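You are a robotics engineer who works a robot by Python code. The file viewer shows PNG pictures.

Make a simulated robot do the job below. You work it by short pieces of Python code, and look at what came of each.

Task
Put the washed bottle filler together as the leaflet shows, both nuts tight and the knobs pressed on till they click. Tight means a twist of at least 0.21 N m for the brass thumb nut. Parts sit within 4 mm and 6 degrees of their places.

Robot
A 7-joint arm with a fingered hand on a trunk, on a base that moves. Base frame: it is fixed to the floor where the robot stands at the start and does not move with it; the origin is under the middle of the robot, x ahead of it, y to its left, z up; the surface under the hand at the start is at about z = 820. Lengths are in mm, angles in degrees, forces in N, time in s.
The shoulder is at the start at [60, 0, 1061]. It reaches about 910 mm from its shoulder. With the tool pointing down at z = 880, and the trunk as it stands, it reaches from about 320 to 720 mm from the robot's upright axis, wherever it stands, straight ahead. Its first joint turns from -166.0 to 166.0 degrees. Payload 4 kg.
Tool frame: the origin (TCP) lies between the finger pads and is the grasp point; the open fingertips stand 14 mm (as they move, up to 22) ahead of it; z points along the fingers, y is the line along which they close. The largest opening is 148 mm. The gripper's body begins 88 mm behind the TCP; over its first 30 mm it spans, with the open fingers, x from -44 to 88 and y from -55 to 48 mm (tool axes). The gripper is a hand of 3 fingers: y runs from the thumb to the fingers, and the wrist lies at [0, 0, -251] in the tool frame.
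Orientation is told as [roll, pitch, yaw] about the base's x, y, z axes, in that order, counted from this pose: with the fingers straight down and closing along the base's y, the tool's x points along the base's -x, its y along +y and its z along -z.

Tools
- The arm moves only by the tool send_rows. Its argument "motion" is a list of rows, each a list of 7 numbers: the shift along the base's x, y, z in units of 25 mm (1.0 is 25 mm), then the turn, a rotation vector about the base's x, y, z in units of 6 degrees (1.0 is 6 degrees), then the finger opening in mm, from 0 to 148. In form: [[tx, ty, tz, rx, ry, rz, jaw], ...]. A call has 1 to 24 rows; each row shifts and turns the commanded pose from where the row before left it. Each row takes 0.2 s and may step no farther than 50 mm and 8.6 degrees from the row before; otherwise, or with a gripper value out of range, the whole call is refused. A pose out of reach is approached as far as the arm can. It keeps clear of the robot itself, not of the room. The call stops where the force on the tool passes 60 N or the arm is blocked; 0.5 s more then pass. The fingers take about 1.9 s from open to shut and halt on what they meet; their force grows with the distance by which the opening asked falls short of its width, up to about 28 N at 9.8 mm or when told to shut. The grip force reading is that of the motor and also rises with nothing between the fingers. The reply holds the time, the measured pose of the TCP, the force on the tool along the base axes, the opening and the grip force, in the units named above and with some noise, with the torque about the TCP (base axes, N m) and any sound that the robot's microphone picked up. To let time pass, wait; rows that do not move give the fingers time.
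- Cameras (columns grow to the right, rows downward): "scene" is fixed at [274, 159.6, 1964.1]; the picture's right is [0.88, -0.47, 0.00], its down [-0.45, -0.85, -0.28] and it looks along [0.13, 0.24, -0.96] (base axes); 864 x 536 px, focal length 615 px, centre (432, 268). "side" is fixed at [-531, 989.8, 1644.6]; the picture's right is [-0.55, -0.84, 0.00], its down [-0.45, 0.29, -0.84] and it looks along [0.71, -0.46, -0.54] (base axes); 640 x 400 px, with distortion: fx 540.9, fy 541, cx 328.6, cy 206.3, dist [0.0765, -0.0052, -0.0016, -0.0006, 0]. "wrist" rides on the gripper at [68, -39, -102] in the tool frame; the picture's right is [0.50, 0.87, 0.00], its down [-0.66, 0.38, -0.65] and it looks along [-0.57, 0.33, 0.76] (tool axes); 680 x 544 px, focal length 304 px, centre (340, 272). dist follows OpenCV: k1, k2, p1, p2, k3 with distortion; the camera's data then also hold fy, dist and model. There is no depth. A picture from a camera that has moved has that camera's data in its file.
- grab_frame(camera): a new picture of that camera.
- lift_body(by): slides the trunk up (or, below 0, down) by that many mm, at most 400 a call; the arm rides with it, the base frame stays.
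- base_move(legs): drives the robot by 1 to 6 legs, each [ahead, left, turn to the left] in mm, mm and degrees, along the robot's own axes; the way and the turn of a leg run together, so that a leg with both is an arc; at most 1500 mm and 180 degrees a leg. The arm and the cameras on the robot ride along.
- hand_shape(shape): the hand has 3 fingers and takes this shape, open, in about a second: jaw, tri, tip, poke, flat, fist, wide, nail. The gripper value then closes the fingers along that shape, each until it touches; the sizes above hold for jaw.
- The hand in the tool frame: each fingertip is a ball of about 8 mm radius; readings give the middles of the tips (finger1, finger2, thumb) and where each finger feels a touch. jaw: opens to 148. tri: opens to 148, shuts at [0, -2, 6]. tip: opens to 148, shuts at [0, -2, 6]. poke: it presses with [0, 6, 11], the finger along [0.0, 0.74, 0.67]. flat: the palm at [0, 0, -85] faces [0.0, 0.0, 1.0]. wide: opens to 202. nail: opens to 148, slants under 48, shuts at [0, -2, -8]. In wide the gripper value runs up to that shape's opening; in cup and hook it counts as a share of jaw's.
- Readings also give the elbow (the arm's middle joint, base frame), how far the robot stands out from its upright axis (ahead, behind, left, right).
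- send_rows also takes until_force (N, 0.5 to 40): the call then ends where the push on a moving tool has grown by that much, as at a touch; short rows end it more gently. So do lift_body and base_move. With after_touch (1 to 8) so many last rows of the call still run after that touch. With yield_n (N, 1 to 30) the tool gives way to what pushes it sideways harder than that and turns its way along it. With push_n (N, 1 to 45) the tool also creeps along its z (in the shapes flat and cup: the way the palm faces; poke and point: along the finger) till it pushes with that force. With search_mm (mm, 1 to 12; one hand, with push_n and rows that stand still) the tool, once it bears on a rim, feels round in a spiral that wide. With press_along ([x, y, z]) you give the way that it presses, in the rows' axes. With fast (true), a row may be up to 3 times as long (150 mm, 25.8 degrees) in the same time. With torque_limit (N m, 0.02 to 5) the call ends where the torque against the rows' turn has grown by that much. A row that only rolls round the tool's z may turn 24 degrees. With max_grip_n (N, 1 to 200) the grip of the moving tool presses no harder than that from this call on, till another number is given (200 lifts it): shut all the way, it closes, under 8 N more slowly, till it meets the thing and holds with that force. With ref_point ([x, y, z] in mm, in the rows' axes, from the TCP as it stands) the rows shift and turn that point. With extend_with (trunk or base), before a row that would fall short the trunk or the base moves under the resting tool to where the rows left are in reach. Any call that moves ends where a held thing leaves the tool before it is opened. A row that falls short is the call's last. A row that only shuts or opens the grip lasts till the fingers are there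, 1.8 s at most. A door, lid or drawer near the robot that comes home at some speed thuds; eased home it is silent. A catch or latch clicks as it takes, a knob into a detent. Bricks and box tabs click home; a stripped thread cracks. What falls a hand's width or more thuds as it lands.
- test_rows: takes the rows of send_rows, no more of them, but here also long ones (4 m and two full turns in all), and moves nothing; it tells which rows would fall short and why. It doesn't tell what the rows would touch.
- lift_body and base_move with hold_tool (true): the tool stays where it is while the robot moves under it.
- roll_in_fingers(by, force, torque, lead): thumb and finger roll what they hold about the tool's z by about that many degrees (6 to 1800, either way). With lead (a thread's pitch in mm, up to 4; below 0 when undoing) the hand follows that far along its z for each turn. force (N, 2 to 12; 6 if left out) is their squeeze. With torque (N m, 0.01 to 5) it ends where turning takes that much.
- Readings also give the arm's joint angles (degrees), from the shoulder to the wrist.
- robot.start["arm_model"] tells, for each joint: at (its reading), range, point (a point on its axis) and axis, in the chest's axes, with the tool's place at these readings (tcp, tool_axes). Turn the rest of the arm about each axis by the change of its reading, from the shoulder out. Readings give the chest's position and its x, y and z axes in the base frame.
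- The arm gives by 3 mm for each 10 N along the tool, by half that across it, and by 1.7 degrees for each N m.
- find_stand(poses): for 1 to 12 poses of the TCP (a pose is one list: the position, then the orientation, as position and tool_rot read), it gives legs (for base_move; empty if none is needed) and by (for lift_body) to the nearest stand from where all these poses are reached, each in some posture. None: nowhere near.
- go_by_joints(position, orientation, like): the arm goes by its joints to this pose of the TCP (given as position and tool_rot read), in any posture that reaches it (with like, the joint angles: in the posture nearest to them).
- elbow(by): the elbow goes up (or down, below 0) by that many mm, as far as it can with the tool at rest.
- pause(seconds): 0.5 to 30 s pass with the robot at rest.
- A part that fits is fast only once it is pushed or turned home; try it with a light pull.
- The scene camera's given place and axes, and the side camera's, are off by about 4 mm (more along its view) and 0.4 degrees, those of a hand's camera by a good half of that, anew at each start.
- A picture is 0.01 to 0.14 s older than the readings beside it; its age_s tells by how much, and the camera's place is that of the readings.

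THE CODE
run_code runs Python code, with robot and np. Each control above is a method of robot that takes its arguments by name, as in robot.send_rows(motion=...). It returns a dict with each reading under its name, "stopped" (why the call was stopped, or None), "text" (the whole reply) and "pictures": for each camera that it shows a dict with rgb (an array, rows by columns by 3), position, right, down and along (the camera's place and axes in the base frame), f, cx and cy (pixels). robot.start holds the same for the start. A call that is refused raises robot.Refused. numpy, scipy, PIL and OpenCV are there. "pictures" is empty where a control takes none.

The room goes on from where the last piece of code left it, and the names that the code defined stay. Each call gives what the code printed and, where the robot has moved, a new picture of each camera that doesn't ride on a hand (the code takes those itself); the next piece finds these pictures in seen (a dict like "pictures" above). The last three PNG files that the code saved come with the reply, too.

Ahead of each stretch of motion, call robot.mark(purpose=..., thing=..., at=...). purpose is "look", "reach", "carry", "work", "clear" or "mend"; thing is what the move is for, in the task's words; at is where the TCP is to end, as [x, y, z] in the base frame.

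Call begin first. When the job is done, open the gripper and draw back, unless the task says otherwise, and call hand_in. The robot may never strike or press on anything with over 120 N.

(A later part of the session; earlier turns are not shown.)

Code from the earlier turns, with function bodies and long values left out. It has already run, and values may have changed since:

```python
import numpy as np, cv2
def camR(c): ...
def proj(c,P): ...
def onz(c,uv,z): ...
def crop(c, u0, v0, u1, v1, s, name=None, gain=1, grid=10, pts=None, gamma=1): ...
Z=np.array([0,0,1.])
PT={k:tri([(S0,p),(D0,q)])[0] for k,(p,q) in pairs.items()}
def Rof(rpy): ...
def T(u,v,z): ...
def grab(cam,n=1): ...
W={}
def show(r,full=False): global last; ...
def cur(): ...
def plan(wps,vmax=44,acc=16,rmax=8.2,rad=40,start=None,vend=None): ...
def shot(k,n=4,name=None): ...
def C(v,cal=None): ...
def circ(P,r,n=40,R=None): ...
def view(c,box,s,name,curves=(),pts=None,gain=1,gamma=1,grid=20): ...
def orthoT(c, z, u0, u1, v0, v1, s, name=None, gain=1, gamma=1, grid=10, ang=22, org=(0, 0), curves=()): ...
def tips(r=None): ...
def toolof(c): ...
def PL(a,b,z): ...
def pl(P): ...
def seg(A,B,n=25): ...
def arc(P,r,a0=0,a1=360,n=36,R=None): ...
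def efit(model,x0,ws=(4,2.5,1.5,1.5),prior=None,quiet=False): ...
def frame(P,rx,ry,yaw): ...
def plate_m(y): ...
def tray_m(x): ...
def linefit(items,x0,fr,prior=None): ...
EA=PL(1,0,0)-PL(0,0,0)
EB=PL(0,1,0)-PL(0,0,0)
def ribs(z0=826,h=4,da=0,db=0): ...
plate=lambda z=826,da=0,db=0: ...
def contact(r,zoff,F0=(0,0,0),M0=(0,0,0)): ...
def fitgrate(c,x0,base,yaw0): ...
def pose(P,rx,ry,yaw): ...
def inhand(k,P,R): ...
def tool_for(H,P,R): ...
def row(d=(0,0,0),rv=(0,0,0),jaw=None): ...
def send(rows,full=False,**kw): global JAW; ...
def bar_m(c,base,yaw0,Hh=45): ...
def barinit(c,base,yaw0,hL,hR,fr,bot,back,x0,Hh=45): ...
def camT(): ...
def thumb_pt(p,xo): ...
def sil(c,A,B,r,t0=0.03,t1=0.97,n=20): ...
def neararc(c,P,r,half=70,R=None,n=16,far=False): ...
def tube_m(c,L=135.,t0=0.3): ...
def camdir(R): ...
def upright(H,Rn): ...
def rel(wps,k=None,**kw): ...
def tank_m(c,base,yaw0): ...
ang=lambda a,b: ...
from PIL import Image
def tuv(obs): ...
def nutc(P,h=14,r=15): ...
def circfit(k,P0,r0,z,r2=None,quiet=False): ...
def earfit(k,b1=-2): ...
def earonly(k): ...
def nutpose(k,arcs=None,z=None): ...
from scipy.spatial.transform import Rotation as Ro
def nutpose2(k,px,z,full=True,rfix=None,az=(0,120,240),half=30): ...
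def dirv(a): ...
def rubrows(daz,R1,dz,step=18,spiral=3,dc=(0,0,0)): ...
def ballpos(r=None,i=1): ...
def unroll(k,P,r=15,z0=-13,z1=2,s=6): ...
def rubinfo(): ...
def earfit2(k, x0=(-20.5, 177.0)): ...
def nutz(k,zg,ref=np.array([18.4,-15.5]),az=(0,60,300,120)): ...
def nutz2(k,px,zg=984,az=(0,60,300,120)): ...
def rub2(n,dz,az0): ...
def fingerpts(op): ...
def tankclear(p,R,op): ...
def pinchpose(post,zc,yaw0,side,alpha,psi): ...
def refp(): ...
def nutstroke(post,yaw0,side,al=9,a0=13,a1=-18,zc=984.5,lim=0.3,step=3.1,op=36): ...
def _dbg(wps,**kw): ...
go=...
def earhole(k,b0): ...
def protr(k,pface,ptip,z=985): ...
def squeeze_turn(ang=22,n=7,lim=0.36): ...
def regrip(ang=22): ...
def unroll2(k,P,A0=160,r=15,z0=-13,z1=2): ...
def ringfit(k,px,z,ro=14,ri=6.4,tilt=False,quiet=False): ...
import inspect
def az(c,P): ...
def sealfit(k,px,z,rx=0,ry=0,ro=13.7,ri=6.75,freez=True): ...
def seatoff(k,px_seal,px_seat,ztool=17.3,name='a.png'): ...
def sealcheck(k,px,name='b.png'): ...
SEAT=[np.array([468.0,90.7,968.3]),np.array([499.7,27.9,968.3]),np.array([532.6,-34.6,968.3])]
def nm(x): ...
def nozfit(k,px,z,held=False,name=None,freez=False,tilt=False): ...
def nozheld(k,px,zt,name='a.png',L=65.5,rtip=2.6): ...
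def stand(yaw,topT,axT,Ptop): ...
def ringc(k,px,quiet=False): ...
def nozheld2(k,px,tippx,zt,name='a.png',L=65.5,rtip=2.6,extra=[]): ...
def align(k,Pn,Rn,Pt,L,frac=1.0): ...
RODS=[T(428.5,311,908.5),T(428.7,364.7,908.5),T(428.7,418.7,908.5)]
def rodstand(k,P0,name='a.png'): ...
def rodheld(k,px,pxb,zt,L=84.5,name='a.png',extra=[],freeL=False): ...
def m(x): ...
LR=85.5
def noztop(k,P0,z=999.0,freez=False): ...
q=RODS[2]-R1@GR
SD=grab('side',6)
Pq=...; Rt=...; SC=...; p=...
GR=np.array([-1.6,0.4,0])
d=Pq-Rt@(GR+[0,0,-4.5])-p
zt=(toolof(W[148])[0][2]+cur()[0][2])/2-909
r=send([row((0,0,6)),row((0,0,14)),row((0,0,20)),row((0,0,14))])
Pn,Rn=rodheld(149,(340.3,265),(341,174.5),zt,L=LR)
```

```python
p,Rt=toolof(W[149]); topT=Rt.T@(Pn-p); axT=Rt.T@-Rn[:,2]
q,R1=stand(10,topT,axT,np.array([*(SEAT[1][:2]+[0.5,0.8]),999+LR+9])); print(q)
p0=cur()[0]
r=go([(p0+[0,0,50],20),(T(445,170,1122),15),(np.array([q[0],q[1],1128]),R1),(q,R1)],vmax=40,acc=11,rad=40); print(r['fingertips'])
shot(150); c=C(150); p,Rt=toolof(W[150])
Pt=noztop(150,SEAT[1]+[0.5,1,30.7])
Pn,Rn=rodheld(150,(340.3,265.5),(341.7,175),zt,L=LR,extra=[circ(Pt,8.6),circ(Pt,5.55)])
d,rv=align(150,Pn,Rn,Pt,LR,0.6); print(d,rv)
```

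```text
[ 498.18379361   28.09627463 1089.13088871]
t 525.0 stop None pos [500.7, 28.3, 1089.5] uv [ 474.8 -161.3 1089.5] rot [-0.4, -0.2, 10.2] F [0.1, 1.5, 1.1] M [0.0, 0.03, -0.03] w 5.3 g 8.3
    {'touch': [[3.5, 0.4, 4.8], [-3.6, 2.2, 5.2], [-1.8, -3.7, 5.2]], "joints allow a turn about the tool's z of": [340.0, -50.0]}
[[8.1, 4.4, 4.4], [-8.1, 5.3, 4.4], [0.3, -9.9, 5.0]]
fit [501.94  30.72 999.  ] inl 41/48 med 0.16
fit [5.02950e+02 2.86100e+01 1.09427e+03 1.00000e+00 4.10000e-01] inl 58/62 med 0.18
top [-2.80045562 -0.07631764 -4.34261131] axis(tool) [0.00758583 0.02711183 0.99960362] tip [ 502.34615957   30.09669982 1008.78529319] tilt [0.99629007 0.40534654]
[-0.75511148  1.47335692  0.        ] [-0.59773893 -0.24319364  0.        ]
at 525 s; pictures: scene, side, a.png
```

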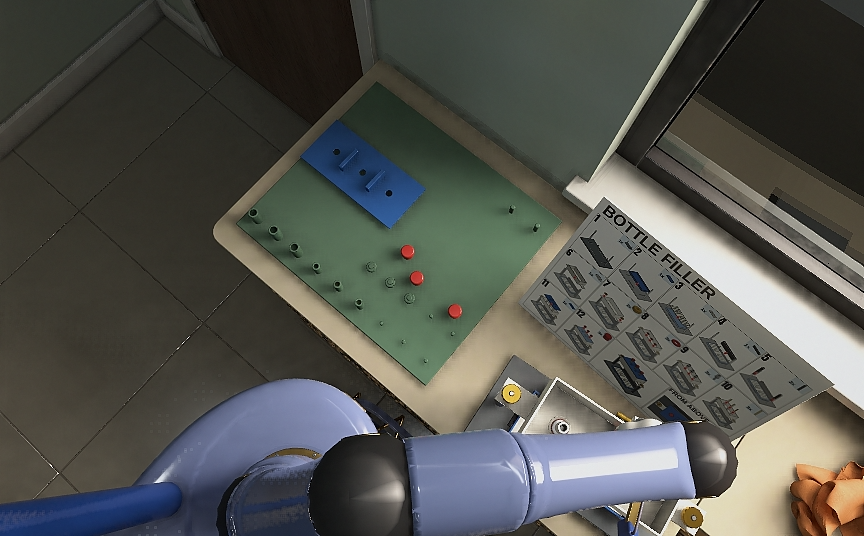

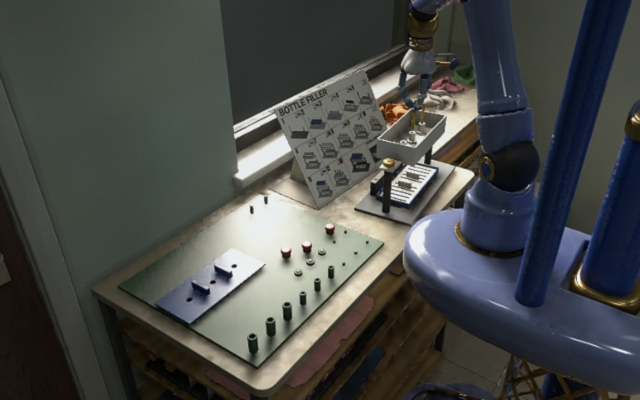

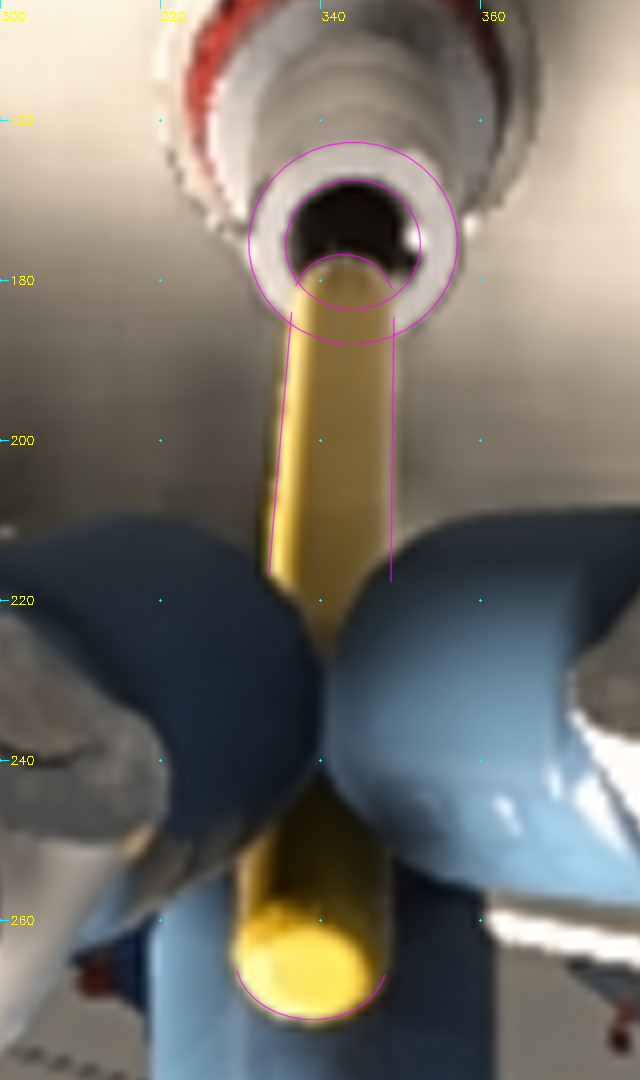

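```python
r=send([row(d*0.65+[0,0,-2],rv*0.6),row(d*0.35+[0,0,-4],rv*0.4),row((0,0,-4)),row((0,0,-4))]+[row((0,0,-5))]*3+[row((0,0,-3))]+[row((0,0,-2))]*4,until_force=3)
if r['position'][2]<1056.5:
    p0=cur()[0]; robot.mark(purpose='clear',thing='yellow rod',at=[float(p0[0]),float(p0[1]),1090])
    r=send([row(jaw=24)])
shot(151); crop(C(151),290,150,390,290,7,'b.png',grid=10)
```

```text
t 528.0 stop stopped in row 12: the force on the tool changed by as much as was asked; the commanded pose now lies on the row's line, as far along as the tool got pos [498.2, 29.4, 1056.8] uv [ 472.9 -159.4 1056.8] rot [-1.4, -0.6, 10.2] F [-0.7, -0.8, -0.1] M [0.0, -0.01, -0.01] w 6.0 g 8.1
    {'touch': [[2.7, 2.0, 5.3], [-3.7, 2.0, 5.0], [-0.7, -5.2, 4.7]], "joints allow a turn about the tool's z of": [340.0, -60.0], 'stopped in row 12': "the force on the tool changed by as much as was asked; the commanded pose now lies on the row's line, as far along as the tool got"}
at 528 s; pictures: scene, side, b.png
```

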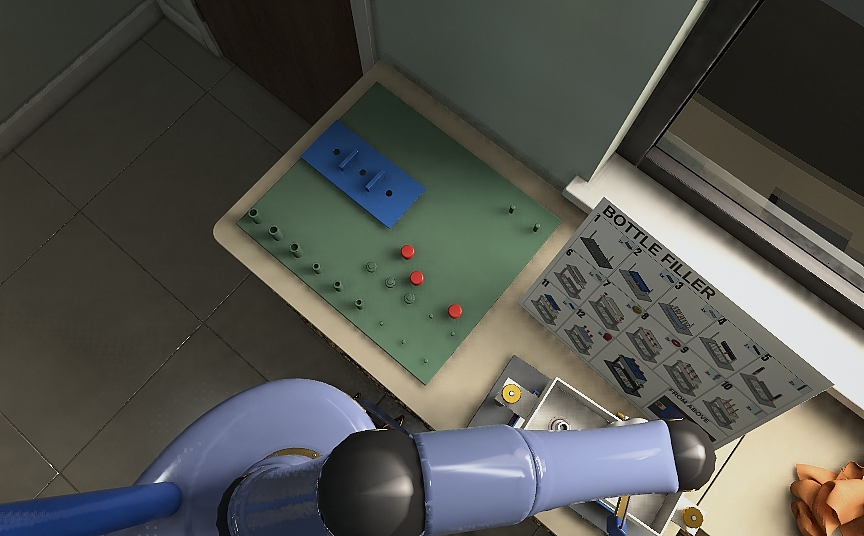

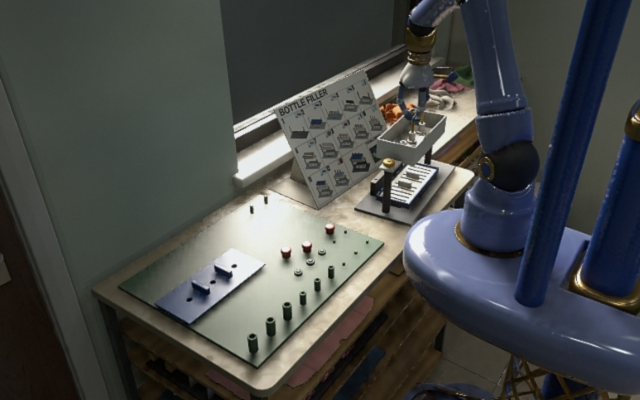

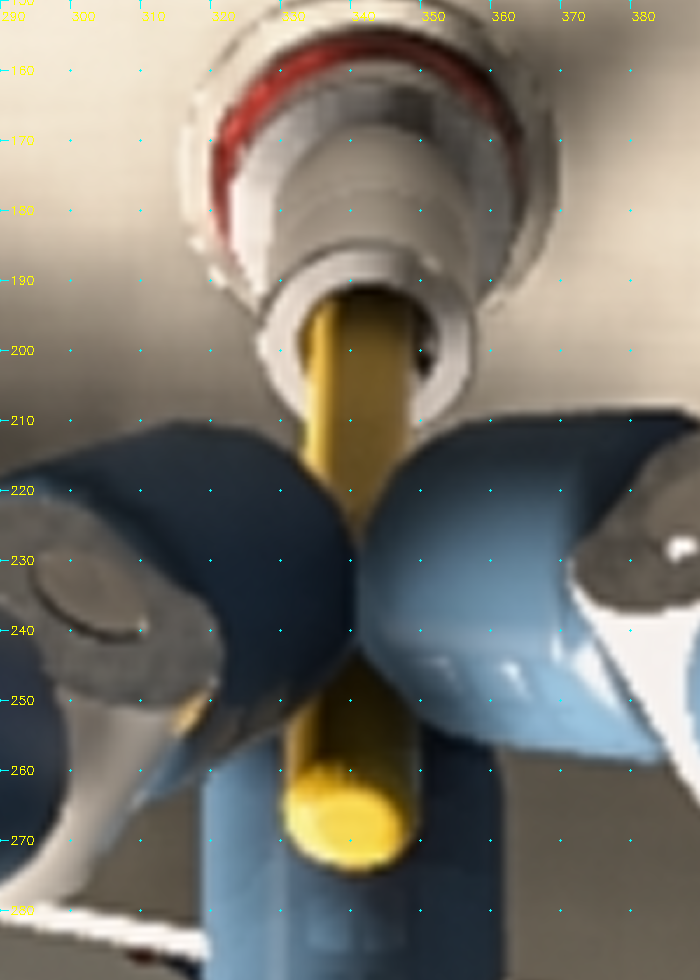

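```python
p0=cur()[0]; robot.mark(purpose='clear',thing='yellow rod',at=[float(p0[0]),float(p0[1]),1090])
r=send([row(jaw=24)])
shot(152,name='a.png'); crop(C(152),290,150,390,290,7,'b.png',grid=10); print(toolof(W[152])[0],toolof(W[151])[0])
```

```text
t 529.2 stop None pos [498.2, 29.3, 1056.6] uv [ 472.9 -159.5 1056.6] rot [-1.4, -0.5, 10.2] F [-1.1, 0.1, 0.1] M [0.01, -0.02, 0.02] w 24.6 g 0.0
    {'mean force': [0.05, -0.17, 0.63], "joints allow a turn about the tool's z of": [340.0, -60.0]}
[ 499.29158769   27.49744557 1056.09108267] [ 499.20739573   27.49847882 1056.30101733]
at 529 s; pictures: scene, side, a.png, b.png
```

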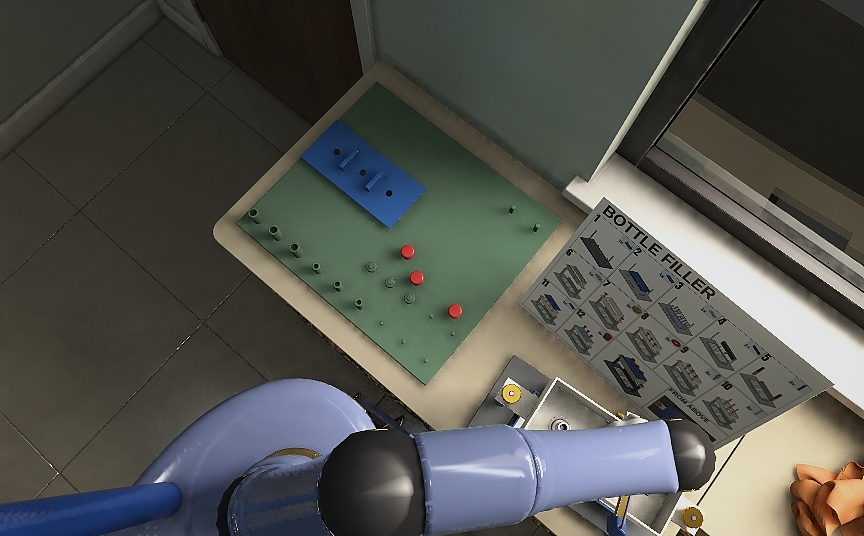

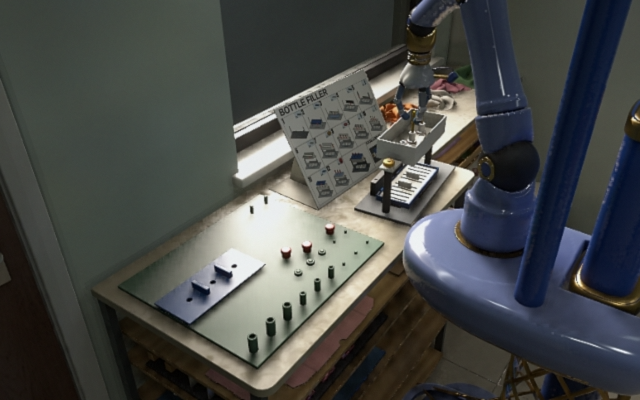

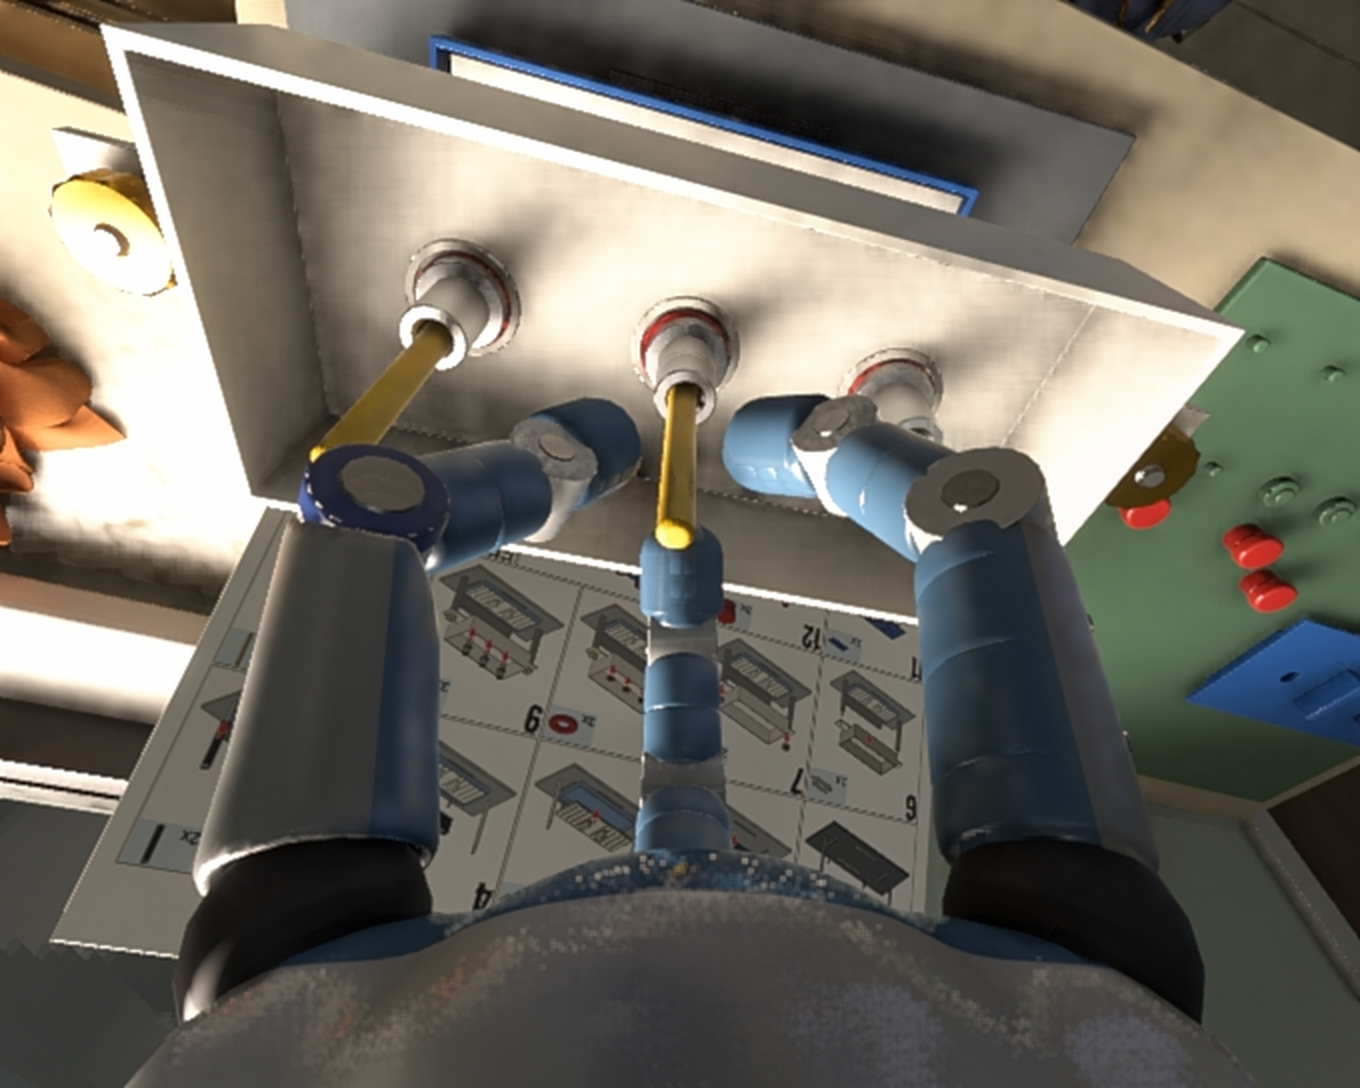

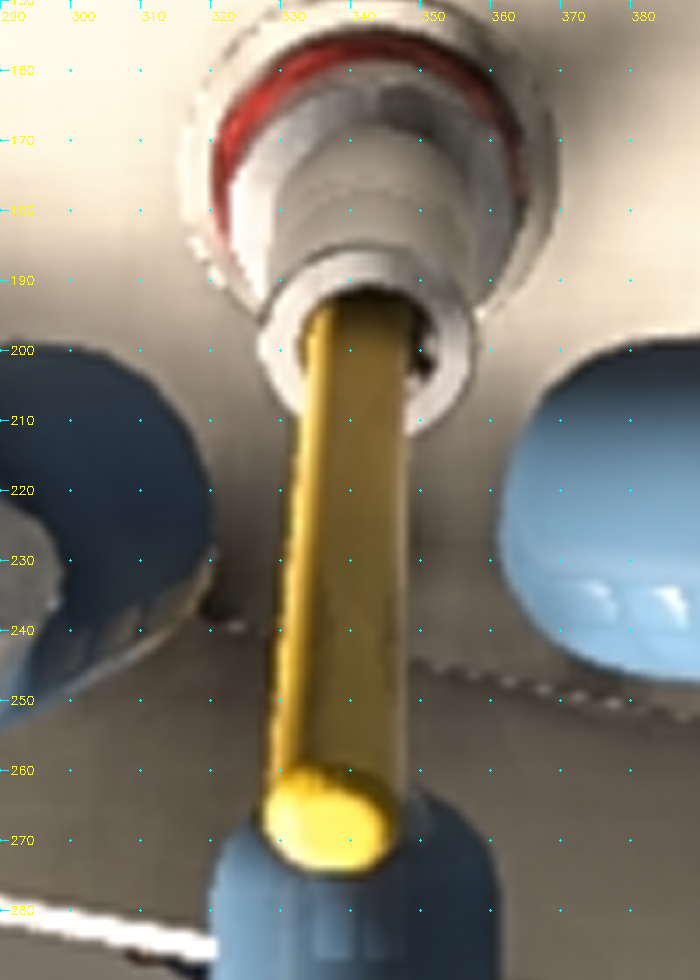

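```python
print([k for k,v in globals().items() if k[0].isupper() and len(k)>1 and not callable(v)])
s=C(SC)
for z in (824,826,828):
    A=onz(s,(617.3,413.2),z);B=onz(s,(659.3,438.4),z); print(z,pl(A),pl(B),np.linalg.norm(A-B))
for k in ('pinL','pinR','baseBL','baseFL','leafBL','leafBR','leafTL','leafTR','postL','postR'): print(k,pl(PT[k]))
for k in sorted(W):
    c=C(k); P=PL(100,-60,826); q=(P-c['position'])@camR(c).T
    if q[2]>20:
        px=proj(c,P)[0]
        if 0<px[0]<680 and 0<px[1]<430: print(k,px.round(0),pl(c['position']).round(0),end=' | ')
print(); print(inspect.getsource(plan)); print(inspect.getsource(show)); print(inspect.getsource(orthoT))
```

```text
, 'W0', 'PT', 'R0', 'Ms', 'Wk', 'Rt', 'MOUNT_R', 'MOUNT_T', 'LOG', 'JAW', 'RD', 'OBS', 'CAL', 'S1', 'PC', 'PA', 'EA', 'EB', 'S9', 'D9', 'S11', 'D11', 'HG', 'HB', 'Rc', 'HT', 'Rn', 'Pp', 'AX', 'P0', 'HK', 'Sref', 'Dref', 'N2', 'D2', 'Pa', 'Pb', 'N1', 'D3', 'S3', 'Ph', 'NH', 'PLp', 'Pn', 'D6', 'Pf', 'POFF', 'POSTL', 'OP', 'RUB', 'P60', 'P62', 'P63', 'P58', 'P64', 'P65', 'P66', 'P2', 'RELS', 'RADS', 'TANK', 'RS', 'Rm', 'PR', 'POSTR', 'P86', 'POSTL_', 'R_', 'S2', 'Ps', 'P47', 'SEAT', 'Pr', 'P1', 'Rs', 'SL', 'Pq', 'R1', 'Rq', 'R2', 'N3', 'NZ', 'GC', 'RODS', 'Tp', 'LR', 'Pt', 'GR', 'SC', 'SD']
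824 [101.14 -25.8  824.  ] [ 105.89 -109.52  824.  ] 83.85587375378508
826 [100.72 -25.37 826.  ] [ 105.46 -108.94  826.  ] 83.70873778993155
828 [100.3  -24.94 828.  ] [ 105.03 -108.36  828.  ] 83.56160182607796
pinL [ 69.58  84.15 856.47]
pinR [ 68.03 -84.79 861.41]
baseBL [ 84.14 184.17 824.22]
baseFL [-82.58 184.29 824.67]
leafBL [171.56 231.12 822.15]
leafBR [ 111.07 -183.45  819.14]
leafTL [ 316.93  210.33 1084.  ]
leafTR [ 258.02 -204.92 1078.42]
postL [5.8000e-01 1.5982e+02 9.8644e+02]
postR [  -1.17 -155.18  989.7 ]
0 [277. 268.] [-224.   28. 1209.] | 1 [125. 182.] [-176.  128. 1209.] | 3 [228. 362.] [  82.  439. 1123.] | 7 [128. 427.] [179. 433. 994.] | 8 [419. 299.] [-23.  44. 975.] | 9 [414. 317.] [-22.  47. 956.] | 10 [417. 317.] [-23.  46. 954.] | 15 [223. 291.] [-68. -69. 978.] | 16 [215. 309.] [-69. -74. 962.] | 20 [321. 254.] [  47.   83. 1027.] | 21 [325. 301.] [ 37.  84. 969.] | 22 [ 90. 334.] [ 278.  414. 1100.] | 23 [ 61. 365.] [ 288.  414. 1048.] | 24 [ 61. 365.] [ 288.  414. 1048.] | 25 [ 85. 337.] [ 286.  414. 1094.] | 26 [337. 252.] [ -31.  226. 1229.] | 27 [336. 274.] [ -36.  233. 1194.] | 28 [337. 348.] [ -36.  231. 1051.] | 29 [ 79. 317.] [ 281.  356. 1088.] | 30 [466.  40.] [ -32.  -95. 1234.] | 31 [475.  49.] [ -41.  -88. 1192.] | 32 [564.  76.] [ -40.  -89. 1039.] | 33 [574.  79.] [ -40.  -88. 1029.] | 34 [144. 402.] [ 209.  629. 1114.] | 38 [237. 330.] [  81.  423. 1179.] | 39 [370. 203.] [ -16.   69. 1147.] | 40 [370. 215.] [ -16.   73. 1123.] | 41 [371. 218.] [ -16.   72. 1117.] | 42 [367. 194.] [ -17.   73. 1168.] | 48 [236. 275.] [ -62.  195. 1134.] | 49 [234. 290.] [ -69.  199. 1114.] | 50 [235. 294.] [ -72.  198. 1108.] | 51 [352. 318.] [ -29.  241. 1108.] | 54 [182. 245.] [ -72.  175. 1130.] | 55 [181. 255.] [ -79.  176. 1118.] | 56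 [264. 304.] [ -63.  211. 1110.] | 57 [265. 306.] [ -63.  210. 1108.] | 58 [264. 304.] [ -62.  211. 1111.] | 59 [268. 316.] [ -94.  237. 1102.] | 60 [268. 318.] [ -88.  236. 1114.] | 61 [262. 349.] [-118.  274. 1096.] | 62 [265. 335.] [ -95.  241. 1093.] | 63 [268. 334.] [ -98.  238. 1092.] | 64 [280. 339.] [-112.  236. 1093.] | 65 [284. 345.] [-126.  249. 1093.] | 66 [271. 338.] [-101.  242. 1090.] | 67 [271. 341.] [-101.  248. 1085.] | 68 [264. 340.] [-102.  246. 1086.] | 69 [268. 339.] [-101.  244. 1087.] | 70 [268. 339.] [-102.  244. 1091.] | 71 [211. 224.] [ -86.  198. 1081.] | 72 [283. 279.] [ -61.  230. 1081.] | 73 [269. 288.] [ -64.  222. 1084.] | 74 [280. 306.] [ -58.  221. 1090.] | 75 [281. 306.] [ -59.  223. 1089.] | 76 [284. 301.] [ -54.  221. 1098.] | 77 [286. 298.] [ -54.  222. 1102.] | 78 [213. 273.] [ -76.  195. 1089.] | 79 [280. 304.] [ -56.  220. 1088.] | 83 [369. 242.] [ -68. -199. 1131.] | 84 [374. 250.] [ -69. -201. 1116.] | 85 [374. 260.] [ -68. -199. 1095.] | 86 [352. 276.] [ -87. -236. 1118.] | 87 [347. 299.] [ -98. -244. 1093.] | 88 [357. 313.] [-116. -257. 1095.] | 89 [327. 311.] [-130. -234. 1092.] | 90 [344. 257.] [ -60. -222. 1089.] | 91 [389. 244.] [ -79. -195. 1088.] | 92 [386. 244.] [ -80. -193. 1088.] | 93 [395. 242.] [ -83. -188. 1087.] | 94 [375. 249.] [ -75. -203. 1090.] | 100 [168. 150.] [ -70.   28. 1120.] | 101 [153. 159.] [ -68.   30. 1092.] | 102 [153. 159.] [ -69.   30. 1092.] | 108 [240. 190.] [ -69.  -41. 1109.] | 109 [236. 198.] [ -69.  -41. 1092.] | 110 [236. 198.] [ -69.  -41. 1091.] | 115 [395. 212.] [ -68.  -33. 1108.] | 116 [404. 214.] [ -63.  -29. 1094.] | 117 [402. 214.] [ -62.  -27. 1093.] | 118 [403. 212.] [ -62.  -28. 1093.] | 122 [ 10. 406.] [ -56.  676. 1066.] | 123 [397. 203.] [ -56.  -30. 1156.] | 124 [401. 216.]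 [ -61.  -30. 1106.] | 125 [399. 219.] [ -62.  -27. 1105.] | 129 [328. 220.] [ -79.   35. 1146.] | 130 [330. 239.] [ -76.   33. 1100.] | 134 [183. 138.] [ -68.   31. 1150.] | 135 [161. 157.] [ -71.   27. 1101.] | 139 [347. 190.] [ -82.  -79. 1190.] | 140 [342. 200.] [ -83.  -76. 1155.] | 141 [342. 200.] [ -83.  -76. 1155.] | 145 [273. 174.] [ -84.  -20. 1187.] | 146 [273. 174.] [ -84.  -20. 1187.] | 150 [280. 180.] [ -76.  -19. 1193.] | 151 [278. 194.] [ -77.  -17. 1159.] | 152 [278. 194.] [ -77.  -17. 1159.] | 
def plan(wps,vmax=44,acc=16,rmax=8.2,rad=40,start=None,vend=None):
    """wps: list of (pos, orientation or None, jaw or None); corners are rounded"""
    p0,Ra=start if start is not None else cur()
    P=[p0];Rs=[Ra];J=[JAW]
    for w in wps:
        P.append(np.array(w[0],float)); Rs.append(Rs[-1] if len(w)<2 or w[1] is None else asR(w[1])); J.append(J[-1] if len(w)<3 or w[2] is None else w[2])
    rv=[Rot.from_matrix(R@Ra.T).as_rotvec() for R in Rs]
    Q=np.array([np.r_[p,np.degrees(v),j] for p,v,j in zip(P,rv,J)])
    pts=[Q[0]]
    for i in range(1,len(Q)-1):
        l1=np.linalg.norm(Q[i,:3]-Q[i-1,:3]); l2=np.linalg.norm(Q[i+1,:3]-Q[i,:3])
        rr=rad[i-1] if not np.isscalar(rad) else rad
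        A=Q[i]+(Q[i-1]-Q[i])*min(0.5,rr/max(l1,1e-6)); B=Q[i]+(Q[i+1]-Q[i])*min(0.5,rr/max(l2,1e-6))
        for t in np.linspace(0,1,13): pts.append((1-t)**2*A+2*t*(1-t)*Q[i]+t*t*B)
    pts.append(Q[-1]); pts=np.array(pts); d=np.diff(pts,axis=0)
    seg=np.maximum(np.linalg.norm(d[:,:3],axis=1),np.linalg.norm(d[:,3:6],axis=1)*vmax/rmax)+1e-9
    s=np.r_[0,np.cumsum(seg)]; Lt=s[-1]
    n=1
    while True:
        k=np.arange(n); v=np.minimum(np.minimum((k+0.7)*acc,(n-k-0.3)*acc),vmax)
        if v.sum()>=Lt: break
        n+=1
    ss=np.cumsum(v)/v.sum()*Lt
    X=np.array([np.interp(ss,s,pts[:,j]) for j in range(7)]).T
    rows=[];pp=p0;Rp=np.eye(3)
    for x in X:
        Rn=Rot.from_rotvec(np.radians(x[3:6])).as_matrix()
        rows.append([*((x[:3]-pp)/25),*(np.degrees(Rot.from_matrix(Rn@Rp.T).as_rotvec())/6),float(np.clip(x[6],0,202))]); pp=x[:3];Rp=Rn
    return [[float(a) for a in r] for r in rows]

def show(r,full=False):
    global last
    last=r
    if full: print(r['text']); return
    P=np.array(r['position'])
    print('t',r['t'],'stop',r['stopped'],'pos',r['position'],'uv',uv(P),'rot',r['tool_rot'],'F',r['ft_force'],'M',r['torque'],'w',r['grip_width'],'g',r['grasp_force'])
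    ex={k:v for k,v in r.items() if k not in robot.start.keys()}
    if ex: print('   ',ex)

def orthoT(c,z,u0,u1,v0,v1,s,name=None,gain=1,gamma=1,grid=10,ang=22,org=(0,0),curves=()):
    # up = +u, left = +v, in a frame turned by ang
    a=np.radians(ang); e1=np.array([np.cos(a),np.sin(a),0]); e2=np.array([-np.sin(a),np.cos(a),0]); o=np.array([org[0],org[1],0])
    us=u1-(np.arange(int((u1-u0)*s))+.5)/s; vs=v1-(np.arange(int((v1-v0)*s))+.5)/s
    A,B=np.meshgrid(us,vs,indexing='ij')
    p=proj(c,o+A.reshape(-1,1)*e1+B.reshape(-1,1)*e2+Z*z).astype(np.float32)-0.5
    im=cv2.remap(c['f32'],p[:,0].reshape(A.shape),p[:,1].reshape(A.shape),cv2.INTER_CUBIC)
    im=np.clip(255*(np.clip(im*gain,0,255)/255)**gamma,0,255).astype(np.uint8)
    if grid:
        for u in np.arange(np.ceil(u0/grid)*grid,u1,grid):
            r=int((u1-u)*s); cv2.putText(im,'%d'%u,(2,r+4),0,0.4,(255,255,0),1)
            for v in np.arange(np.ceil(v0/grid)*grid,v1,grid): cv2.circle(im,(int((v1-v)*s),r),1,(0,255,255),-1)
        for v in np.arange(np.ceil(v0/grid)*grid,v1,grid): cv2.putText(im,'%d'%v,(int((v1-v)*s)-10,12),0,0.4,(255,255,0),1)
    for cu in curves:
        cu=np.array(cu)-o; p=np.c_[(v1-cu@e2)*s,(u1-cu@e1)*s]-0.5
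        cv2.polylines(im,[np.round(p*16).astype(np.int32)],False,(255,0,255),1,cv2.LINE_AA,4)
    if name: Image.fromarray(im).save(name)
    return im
at 529 s; pictures: none, as the robot has not moved
```

```python
def box(a0,a1,b0,b1,z0,z1):
    P=lambda a,b,z:PL(a,b,z)
    return [[P(a0,b0,z),P(a0,b1,z),P(a1,b1,z),P(a1,b0,z),P(a0,b0,z)] for z in (z0,z1)]+[[P(a,b,z0),P(a,b,z1)] for a in (a0,a1) for b in (b0,b1)]
LEAF=[PT['leafBL'],PT['leafBR'],PT['leafTR'],PT['leafTL'],PT['leafBL']]
cv_=box(-84,84,-184,184,820,824.5)+box(61,77,-100,100,824.5,868)+[LEAF,[PL(101,-25.5,824),PL(105.7,-109,824)]]
view(C(28),(200,200,480,440),4,'a.png',cv_,gamma=0.8)
view(C(32),(340,0,680,300),4,'b.png',cv_,gamma=0.8)
view(C(SD),(340,130,470,230),9,'c.png',cv_,gamma=0.8)
```

```text
at 529 s; pictures: a.png, b.png, c.png
```

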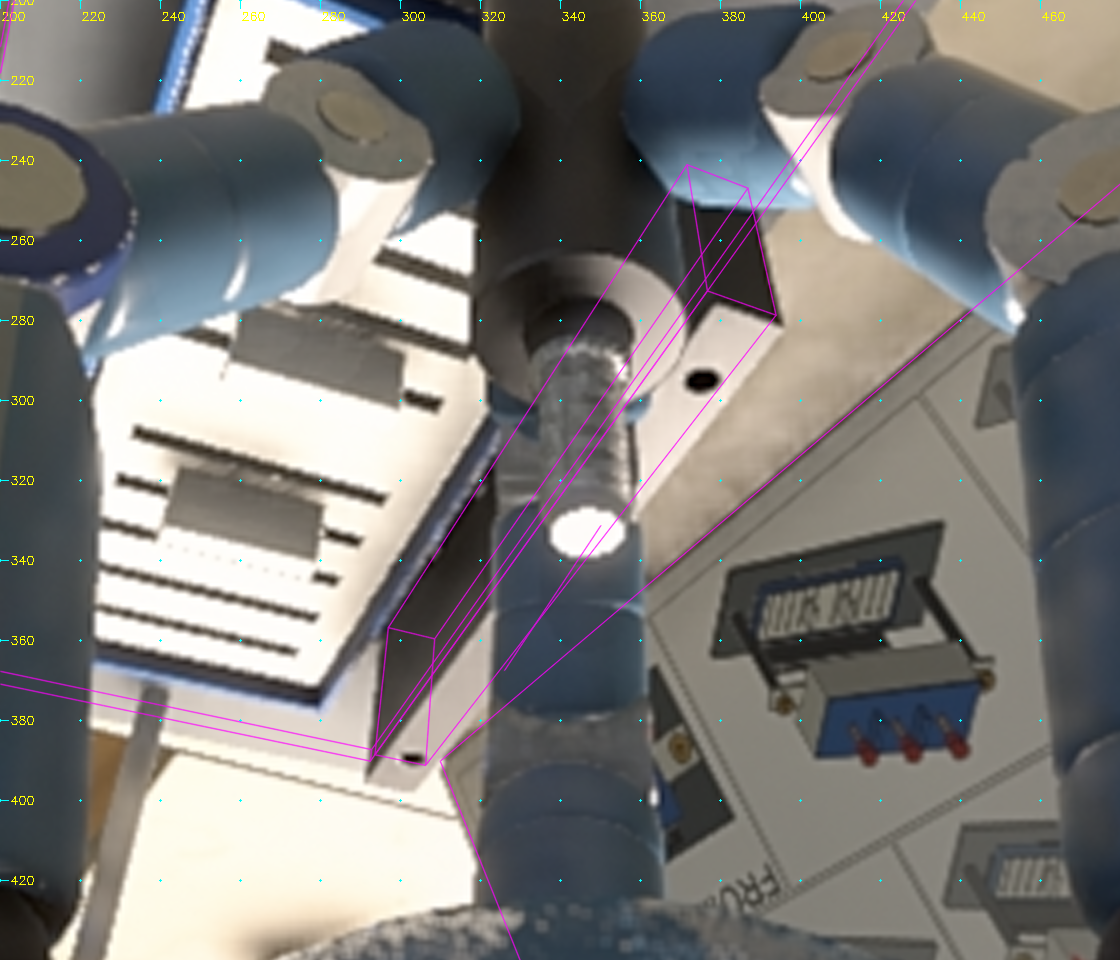

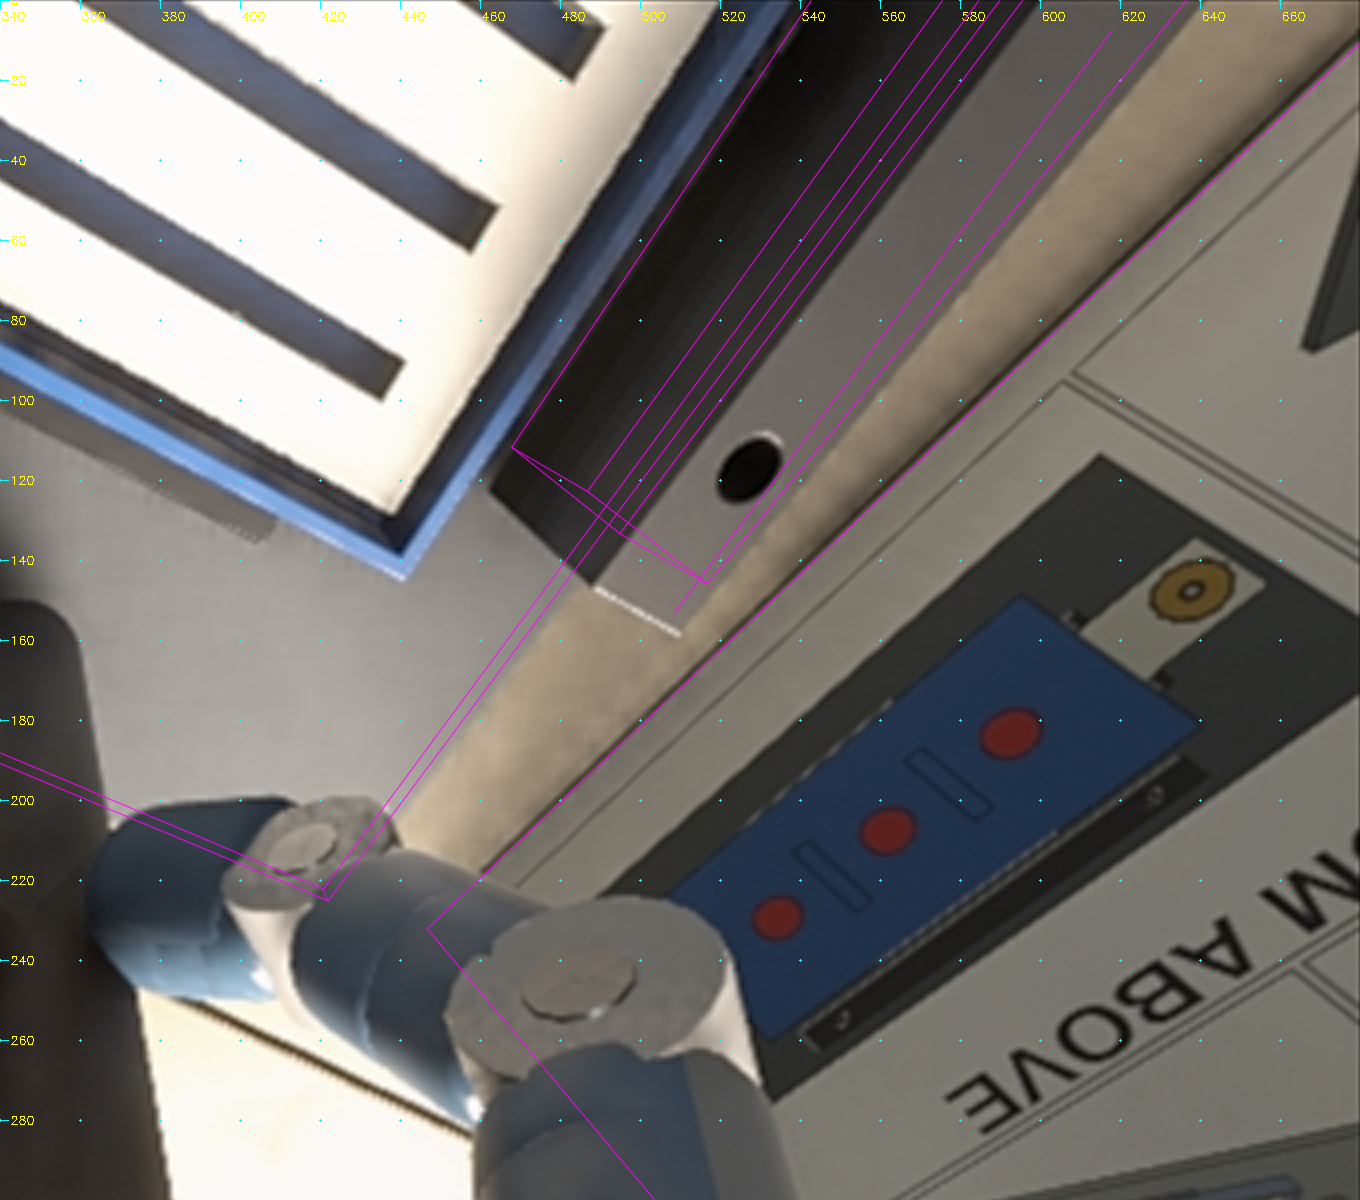

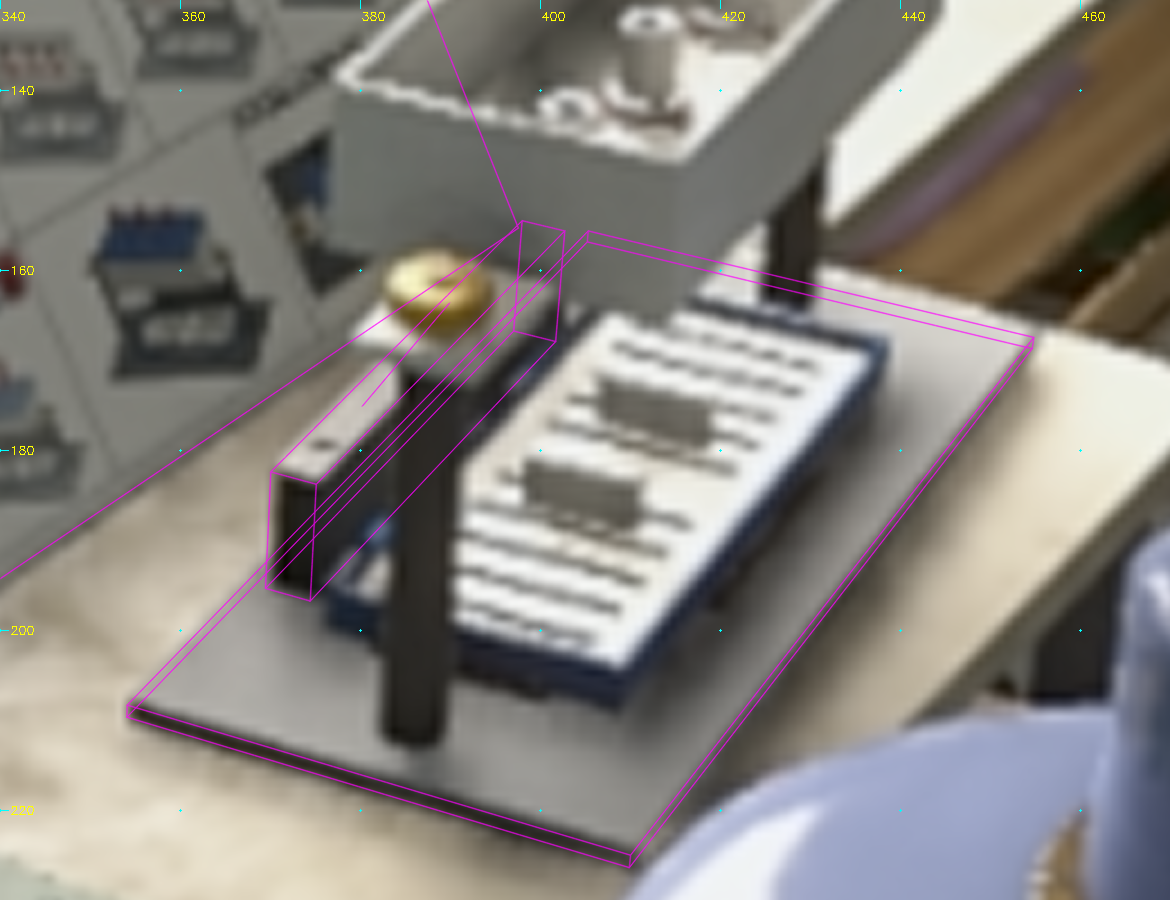

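```python
from scipy.optimize import minimize, differential_evolution
PO=PL(0,0,0); MP=np.array([EA,EB,Z])
Ln=np.cross(PT['leafBR']-PT['leafBL'],PT['leafTL']-PT['leafBL']); Ln/=np.linalg.norm(Ln)
if Ln@EA>0: Ln=-Ln
def sdbox(q,lo,hi):
    d=np.maximum(np.array(lo)-q,q-np.array(hi)); return np.linalg.norm(np.maximum(d,0),axis=1)+np.minimum(d.max(1),0)
BODY=np.array([[0,0,-110,47],[0,0,-125,47],[0,0,-160,42],[0,0,-200,44],[0,0,-251,50],[72,-41,-112,24],[50,-29,-128,14],[30,-17,-135,14]],float)
def handpts(op,r1=None):
    F=fingerpts(op).copy(); F[:,3]=np.where(F[:,2]<-1,F[:,3]-1.0,F[:,3]); H=np.vstack([F,BODY]); H[:,2]+=3.3; return H
Lu=(PT['leafBR']-PT['leafBL']); Lw=np.linalg.norm(Lu); Lu/=Lw; Lv=np.cross(Ln,Lu); Lv*=np.sign(Lv[2])
def clear(p,R,op,det=False):
    H=handpts(op); Q=H[:,:3]@R.T+p; q=(Q-PO)@MP.T; rr=H[:,3]
    l=np.c_[(Q-PT['leafBL'])@Lu,(Q-PT['leafBL'])@Lv,(Q-PT['leafBL'])@Ln]
    d={'bar':(sdbox(q,[61,-110,820],[77.5,101,868])-rr).min(),'tank':(sdbox(q,[-53,-120,964],[56.5,120,1018])-rr).min(),'leaf':(sdbox(l,[0,0,-3],[Lw,301,0])-rr).min(),
       'plate':(sdbox(q,[-84,-184,815],[84,184,824.5])-rr).min(),'rods':(sdbox(q,[-4,-76,1000],[8,76,1060])-rr).min(),'post':(sdbox(q,[-18,120,815],[18,182,990])-rr).min()}
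    return {k:round(float(v),1) for k,v in d.items()} if det else min(d.values())
def Rtilt(yaw,ta,tb):
    # ta: wrist leans toward +a; tb: wrist leans toward +b
    return Ro.from_rotvec(np.radians(ta)*EB-np.radians(tb)*EA).as_matrix()@Rof([0,0,yaw])
RA=PL(101.2,-26,823.5); RB=PL(106,-109.6,823.5)
for op,hz in ((14,9.3),(8,9.3),(2,14)):
  for bb in (-34,0,40):
    best=None
    def f(x):
        R=Rtilt(*x[:3]); ball=PL(x[3],bb,819.5+hz+0.0); p=ball-R@np.array([0,0,9.]); return -clear(p,R,op)
    res=differential_evolution(f,[(-140,-105),(0,9),(-10,10),(100,103)],seed=1,maxiter=25,popsize=10,tol=1e-3,polish=False)
    x=res.x; R=Rtilt(*x[:3]); print(op,hz,bb,x.round(1),clear(PL(x[3],bb,819.5+hz)-R@np.array([0,0,9.]),R,op,True))
```

```text
14 9.3 -34 [-127.     4.1    9.9  102.8] {'bar': -4.2, 'tank': 9.0, 'leaf': -4.3, 'plate': 4.1, 'rods': 64.9, 'post': 111.7}
14 9.3 0 [-126.9    6.3   10.   102.8] {'bar': -2.5, 'tank': 14.1, 'leaf': -2.5, 'plate': 4.3, 'rods': 70.4, 'post': 86.0}
14 9.3 40 [-126.8    8.9    9.9  103. ] {'bar': -0.4, 'tank': 20.1, 'leaf': -0.4, 'plate': 4.5, 'rods': 76.2, 'post': 64.9}
8 9.3 -34 [-127.     4.6    9.9  102.9] {'bar': -2.9, 'tank': 10.2, 'leaf': -3.0, 'plate': 5.5, 'rods': 66.4, 'post': 114.0}
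8 9.3 0 [-125.6    6.6    6.1  103. ] {'bar': -1.3, 'tank': 14.7, 'leaf': -1.2, 'plate': 5.8, 'rods': 70.7, 'post': 90.1}
8 9.3 40 [-123.3    9.     1.1  103. ] {'bar': 0.7, 'tank': 20.2, 'leaf': 0.9, 'plate': 5.9, 'rods': 75.9, 'post': 68.4}
2 14 -34 [-126.9    5.4    8.8  102.9] {'bar': 0.3, 'tank': 11.8, 'leaf': 0.3, 'plate': 8.8, 'rods': 66.8, 'post': 117.1}
2 14 0 [-126.5    7.8    8.6  103. ] {'bar': 2.0, 'tank': 17.1, 'leaf': 2.0, 'plate': 8.9, 'rods': 71.9, 'post': 91.6}
2 14 40 [-122.4    9.    -1.5  103. ] {'bar': 3.1, 'tank': 19.6, 'leaf': 5.0, 'plate': 9.2, 'rods': 74.4, 'post': 71.2}
at 529 s; pictures: none, as the robot has not moved
```

```python
def tipof(op,i): return np.array([*((8+op/2)*dirv((30,150,270)[i])[:2]),9.3])
def clear1(x,i,ball,det=False):
    R=Rtilt(*x[:3]); op=x[3]; p=ball-R@tipof(op,i)
    H=handpts(op); Q=H[:,:3]@R.T+p
    m=np.ones(len(H),bool); m[45*i:45*i+9]=False
    tab=(Q[m,2]-H[m,3]-819.5).min()
    if det: return clear(p,R,op,True),round(tab,1)
    return min(clear(p,R,op),tab+4)
sols=[]
for i in range(3):
  for seed in (1,2):
    def f(x):
        return -min(clear1(x,i,PL(105.5,-122,829.5)),clear1(x,i,PL(102,40,829.5)))
    res=differential_evolution(f,[(-330,60),(-10,45),(-60,60),(0,116)],seed=seed,maxiter=45,popsize=14,tol=1e-3,polish=False)
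    x=res.x; sols.append((i,x)); print(i,x.round(1),round(-res.fun,1),clear1(x,i,PL(105.5,-122,829.5),True))
```

```text
0 [-55.3  14.2  44.1  97.8] 9.4 ({'bar': 21.8, 'tank': 13.0, 'leaf': 9.4, 'plate': 14.1, 'rods': 70.1, 'post': 123.4}, np.float64(8.0))
0 [-51.7  13.1  54.2 111.2] 9.4 ({'bar': 16.9, 'tank': 11.1, 'leaf': 9.4, 'plate': 14.1, 'rods': 68.3, 'post': 95.9}, np.float64(6.9))
1 [ 59.9  21.7  17.4 112.8] 9.2 ({'bar': 22.5, 'tank': 23.7, 'leaf': 9.2, 'plate': 14.1, 'rods': 91.4, 'post': 232.9}, np.float64(11.3))
1 [-298.7   20.7   17.4  110. ] 9.4 ({'bar': 22.5, 'tank': 23.2, 'leaf': 9.4, 'plate': 14.1, 'rods': 90.7, 'post': 231.9}, np.float64(11.3))
2 [ 32.5   6.3 -49.  109.1] 7.6 ({'bar': 22.5, 'tank': 9.4, 'leaf': 7.6, 'plate': 14.1, 'rods': 65.0, 'post': 181.1}, np.float64(8.0))
2 [ 32.7   6.2 -48.1 106.1] 7.6 ({'bar': 22.5, 'tank': 10.7, 'leaf': 7.6, 'plate': 14.1, 'rods': 66.7, 'post': 181.6}, np.float64(8.0))
at 529 s; pictures: none, as the robot has not moved
```

```python
def trows(wps,start=None,**k):
    rows=plan(wps,start=start,**k); return rows
def pose1(x,i,ball):
    R=Rtilt(*x[:3]); return ball-R@tipof(x[3],i),R
def longrows(poses):
    p,R=cur(); rows=[]
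    for q,S in poses:
        rows.append(row(q-p,np.degrees(Ro.from_matrix(S@R.T).as_rotvec()),60.)); p,R=q,S
    return rows
for i,x in [(1,[60,21,17.4,111]),(1,[50,23,15,108]),(1,[75,18,24,111]),(1,[87,15,30,111]),(0,[-55.3,14.2,44.1,97.8])]:
    print(i,x,[round(clear1(x,i,PL(105,b,829.5)),1) for b in (-122,-60,0,60,100,160,220)],[round(clear1(x,i,PL(105,b,845)),1) for b in (-122,-60,0,60,100,160,220)])
    ps=[(cur()[0]+[0,0,55],cur()[1]),pose1(x,i,PL(130,200,1000)),pose1(x,i,PL(105,200,845)),pose1(x,i,PL(105,-122,845)),pose1(x,i,PL(105,-122,829)),pose1(x,i,PL(105,70,829))]
    print('   ',robot.test_rows(motion=longrows(ps))['text'][:400])
```

```text
1 [60, 21, 17.4, 111] [np.float64(9.8), np.float64(8.4), np.float64(10.8), np.float64(10.8), np.float64(10.8), np.float64(-0.0), np.float64(-3.9)] [np.float64(17.4), np.float64(-2.5), np.float64(-2.5), np.float64(-2.5), np.float64(-2.5), np.float64(-0.0), np.float64(-3.9)]
    would fall short: row 4, 5 (row 4: the arm is stretched; short by 3.0 mm and 0.0 degrees; another posture of the arm reaches the last pose; with extend_with the robot looks for a place from which the rows are in reach)
fingertips at the last pose, as now bent (base frame): [[548.0, 74.0, 864.0], [563.0, 100.0, 849.0], [582.0, 73.0, 859.0]]
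1 [50, 23, 15, 108] [np.float64(6.7), np.float64(2.0), np.float64(-4.6), np.float64(-4.6), np.float64(-4.6), np.float64(-9.9), np.float64(-5.5)] [np.float64(10.0), np.float64(-4.1), np.float64(-4.6), np.float64(-4.6), np.float64(-4.6), np.float64(-9.9), np.float64(-5.5)]
    would fall short: row 4, 5 (row 4: the arm is stretched; short by 7.0 mm and 0.0 degrees; another posture of the arm reaches the last pose; with extend_with the robot looks for a place from which the rows are in reach)
fingertips at the last pose, as now bent (base frame): [[536.0, 79.0, 864.0], [557.0, 102.0, 849.0], [570.0, 72.0, 860.0]]
1 [75, 18, 24, 111] [np.float64(-8.1), np.float64(-12.9), np.float64(-5.7), np.float64(1.6), np.float64(6.5), np.float64(13.6), np.float64(14.2)] [np.float64(-2.6), np.float64(-5.5), np.float64(1.7), np.float64(1.7), np.float64(1.7), np.float64(1.7), np.float64(14.2)]
    every row is in reach
fingertips at the last pose, as now bent (base frame): [[565.0, 74.0, 867.0], [573.0, 103.0, 850.0], [598.0, 82.0, 861.0]]
1 [87, 15, 30, 111] [np.float64(-12.6), np.float64(-11.7), np.float64(-12.6), np.float64(-12.6), np.float64(-8.5), np.float64(-1.2), np.float64(6.1)] [np.float64(-11.7), np.float64(-12.8), np.float64(-12.4), np.float64(-5.9), np.float64(-1.0), np.float64(5.1), np.float64(13.7)]
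    every row is in reach
fingertips at the last pose, as now bent (base frame): [[579.0, 79.0, 871.0], [581.0, 108.0, 852.0], [610.0, 93.0, 863.0]]
0 [-55.3, 14.2, 44.1, 97.8] [np.float64(9.8), np.float64(12.0), np.float64(12.0), np.float64(12.0), np.float64(12.0), np.float64(3.4), np.float64(8.8)] [np.float64(-0.1), np.float64(-0.1), np.float64(-0.1), np.float64(-0.1), np.float64(-0.1), np.float64(3.4), np.float64(8.8)]
    every row is in reach
fingertips at the last pose, as now bent (base frame): [[562.0, 115.0, 857.0], [580.0, 96.0, 879.0], [545.0, 93.0, 878.0]]
at 529 s; pictures: scene, side
```

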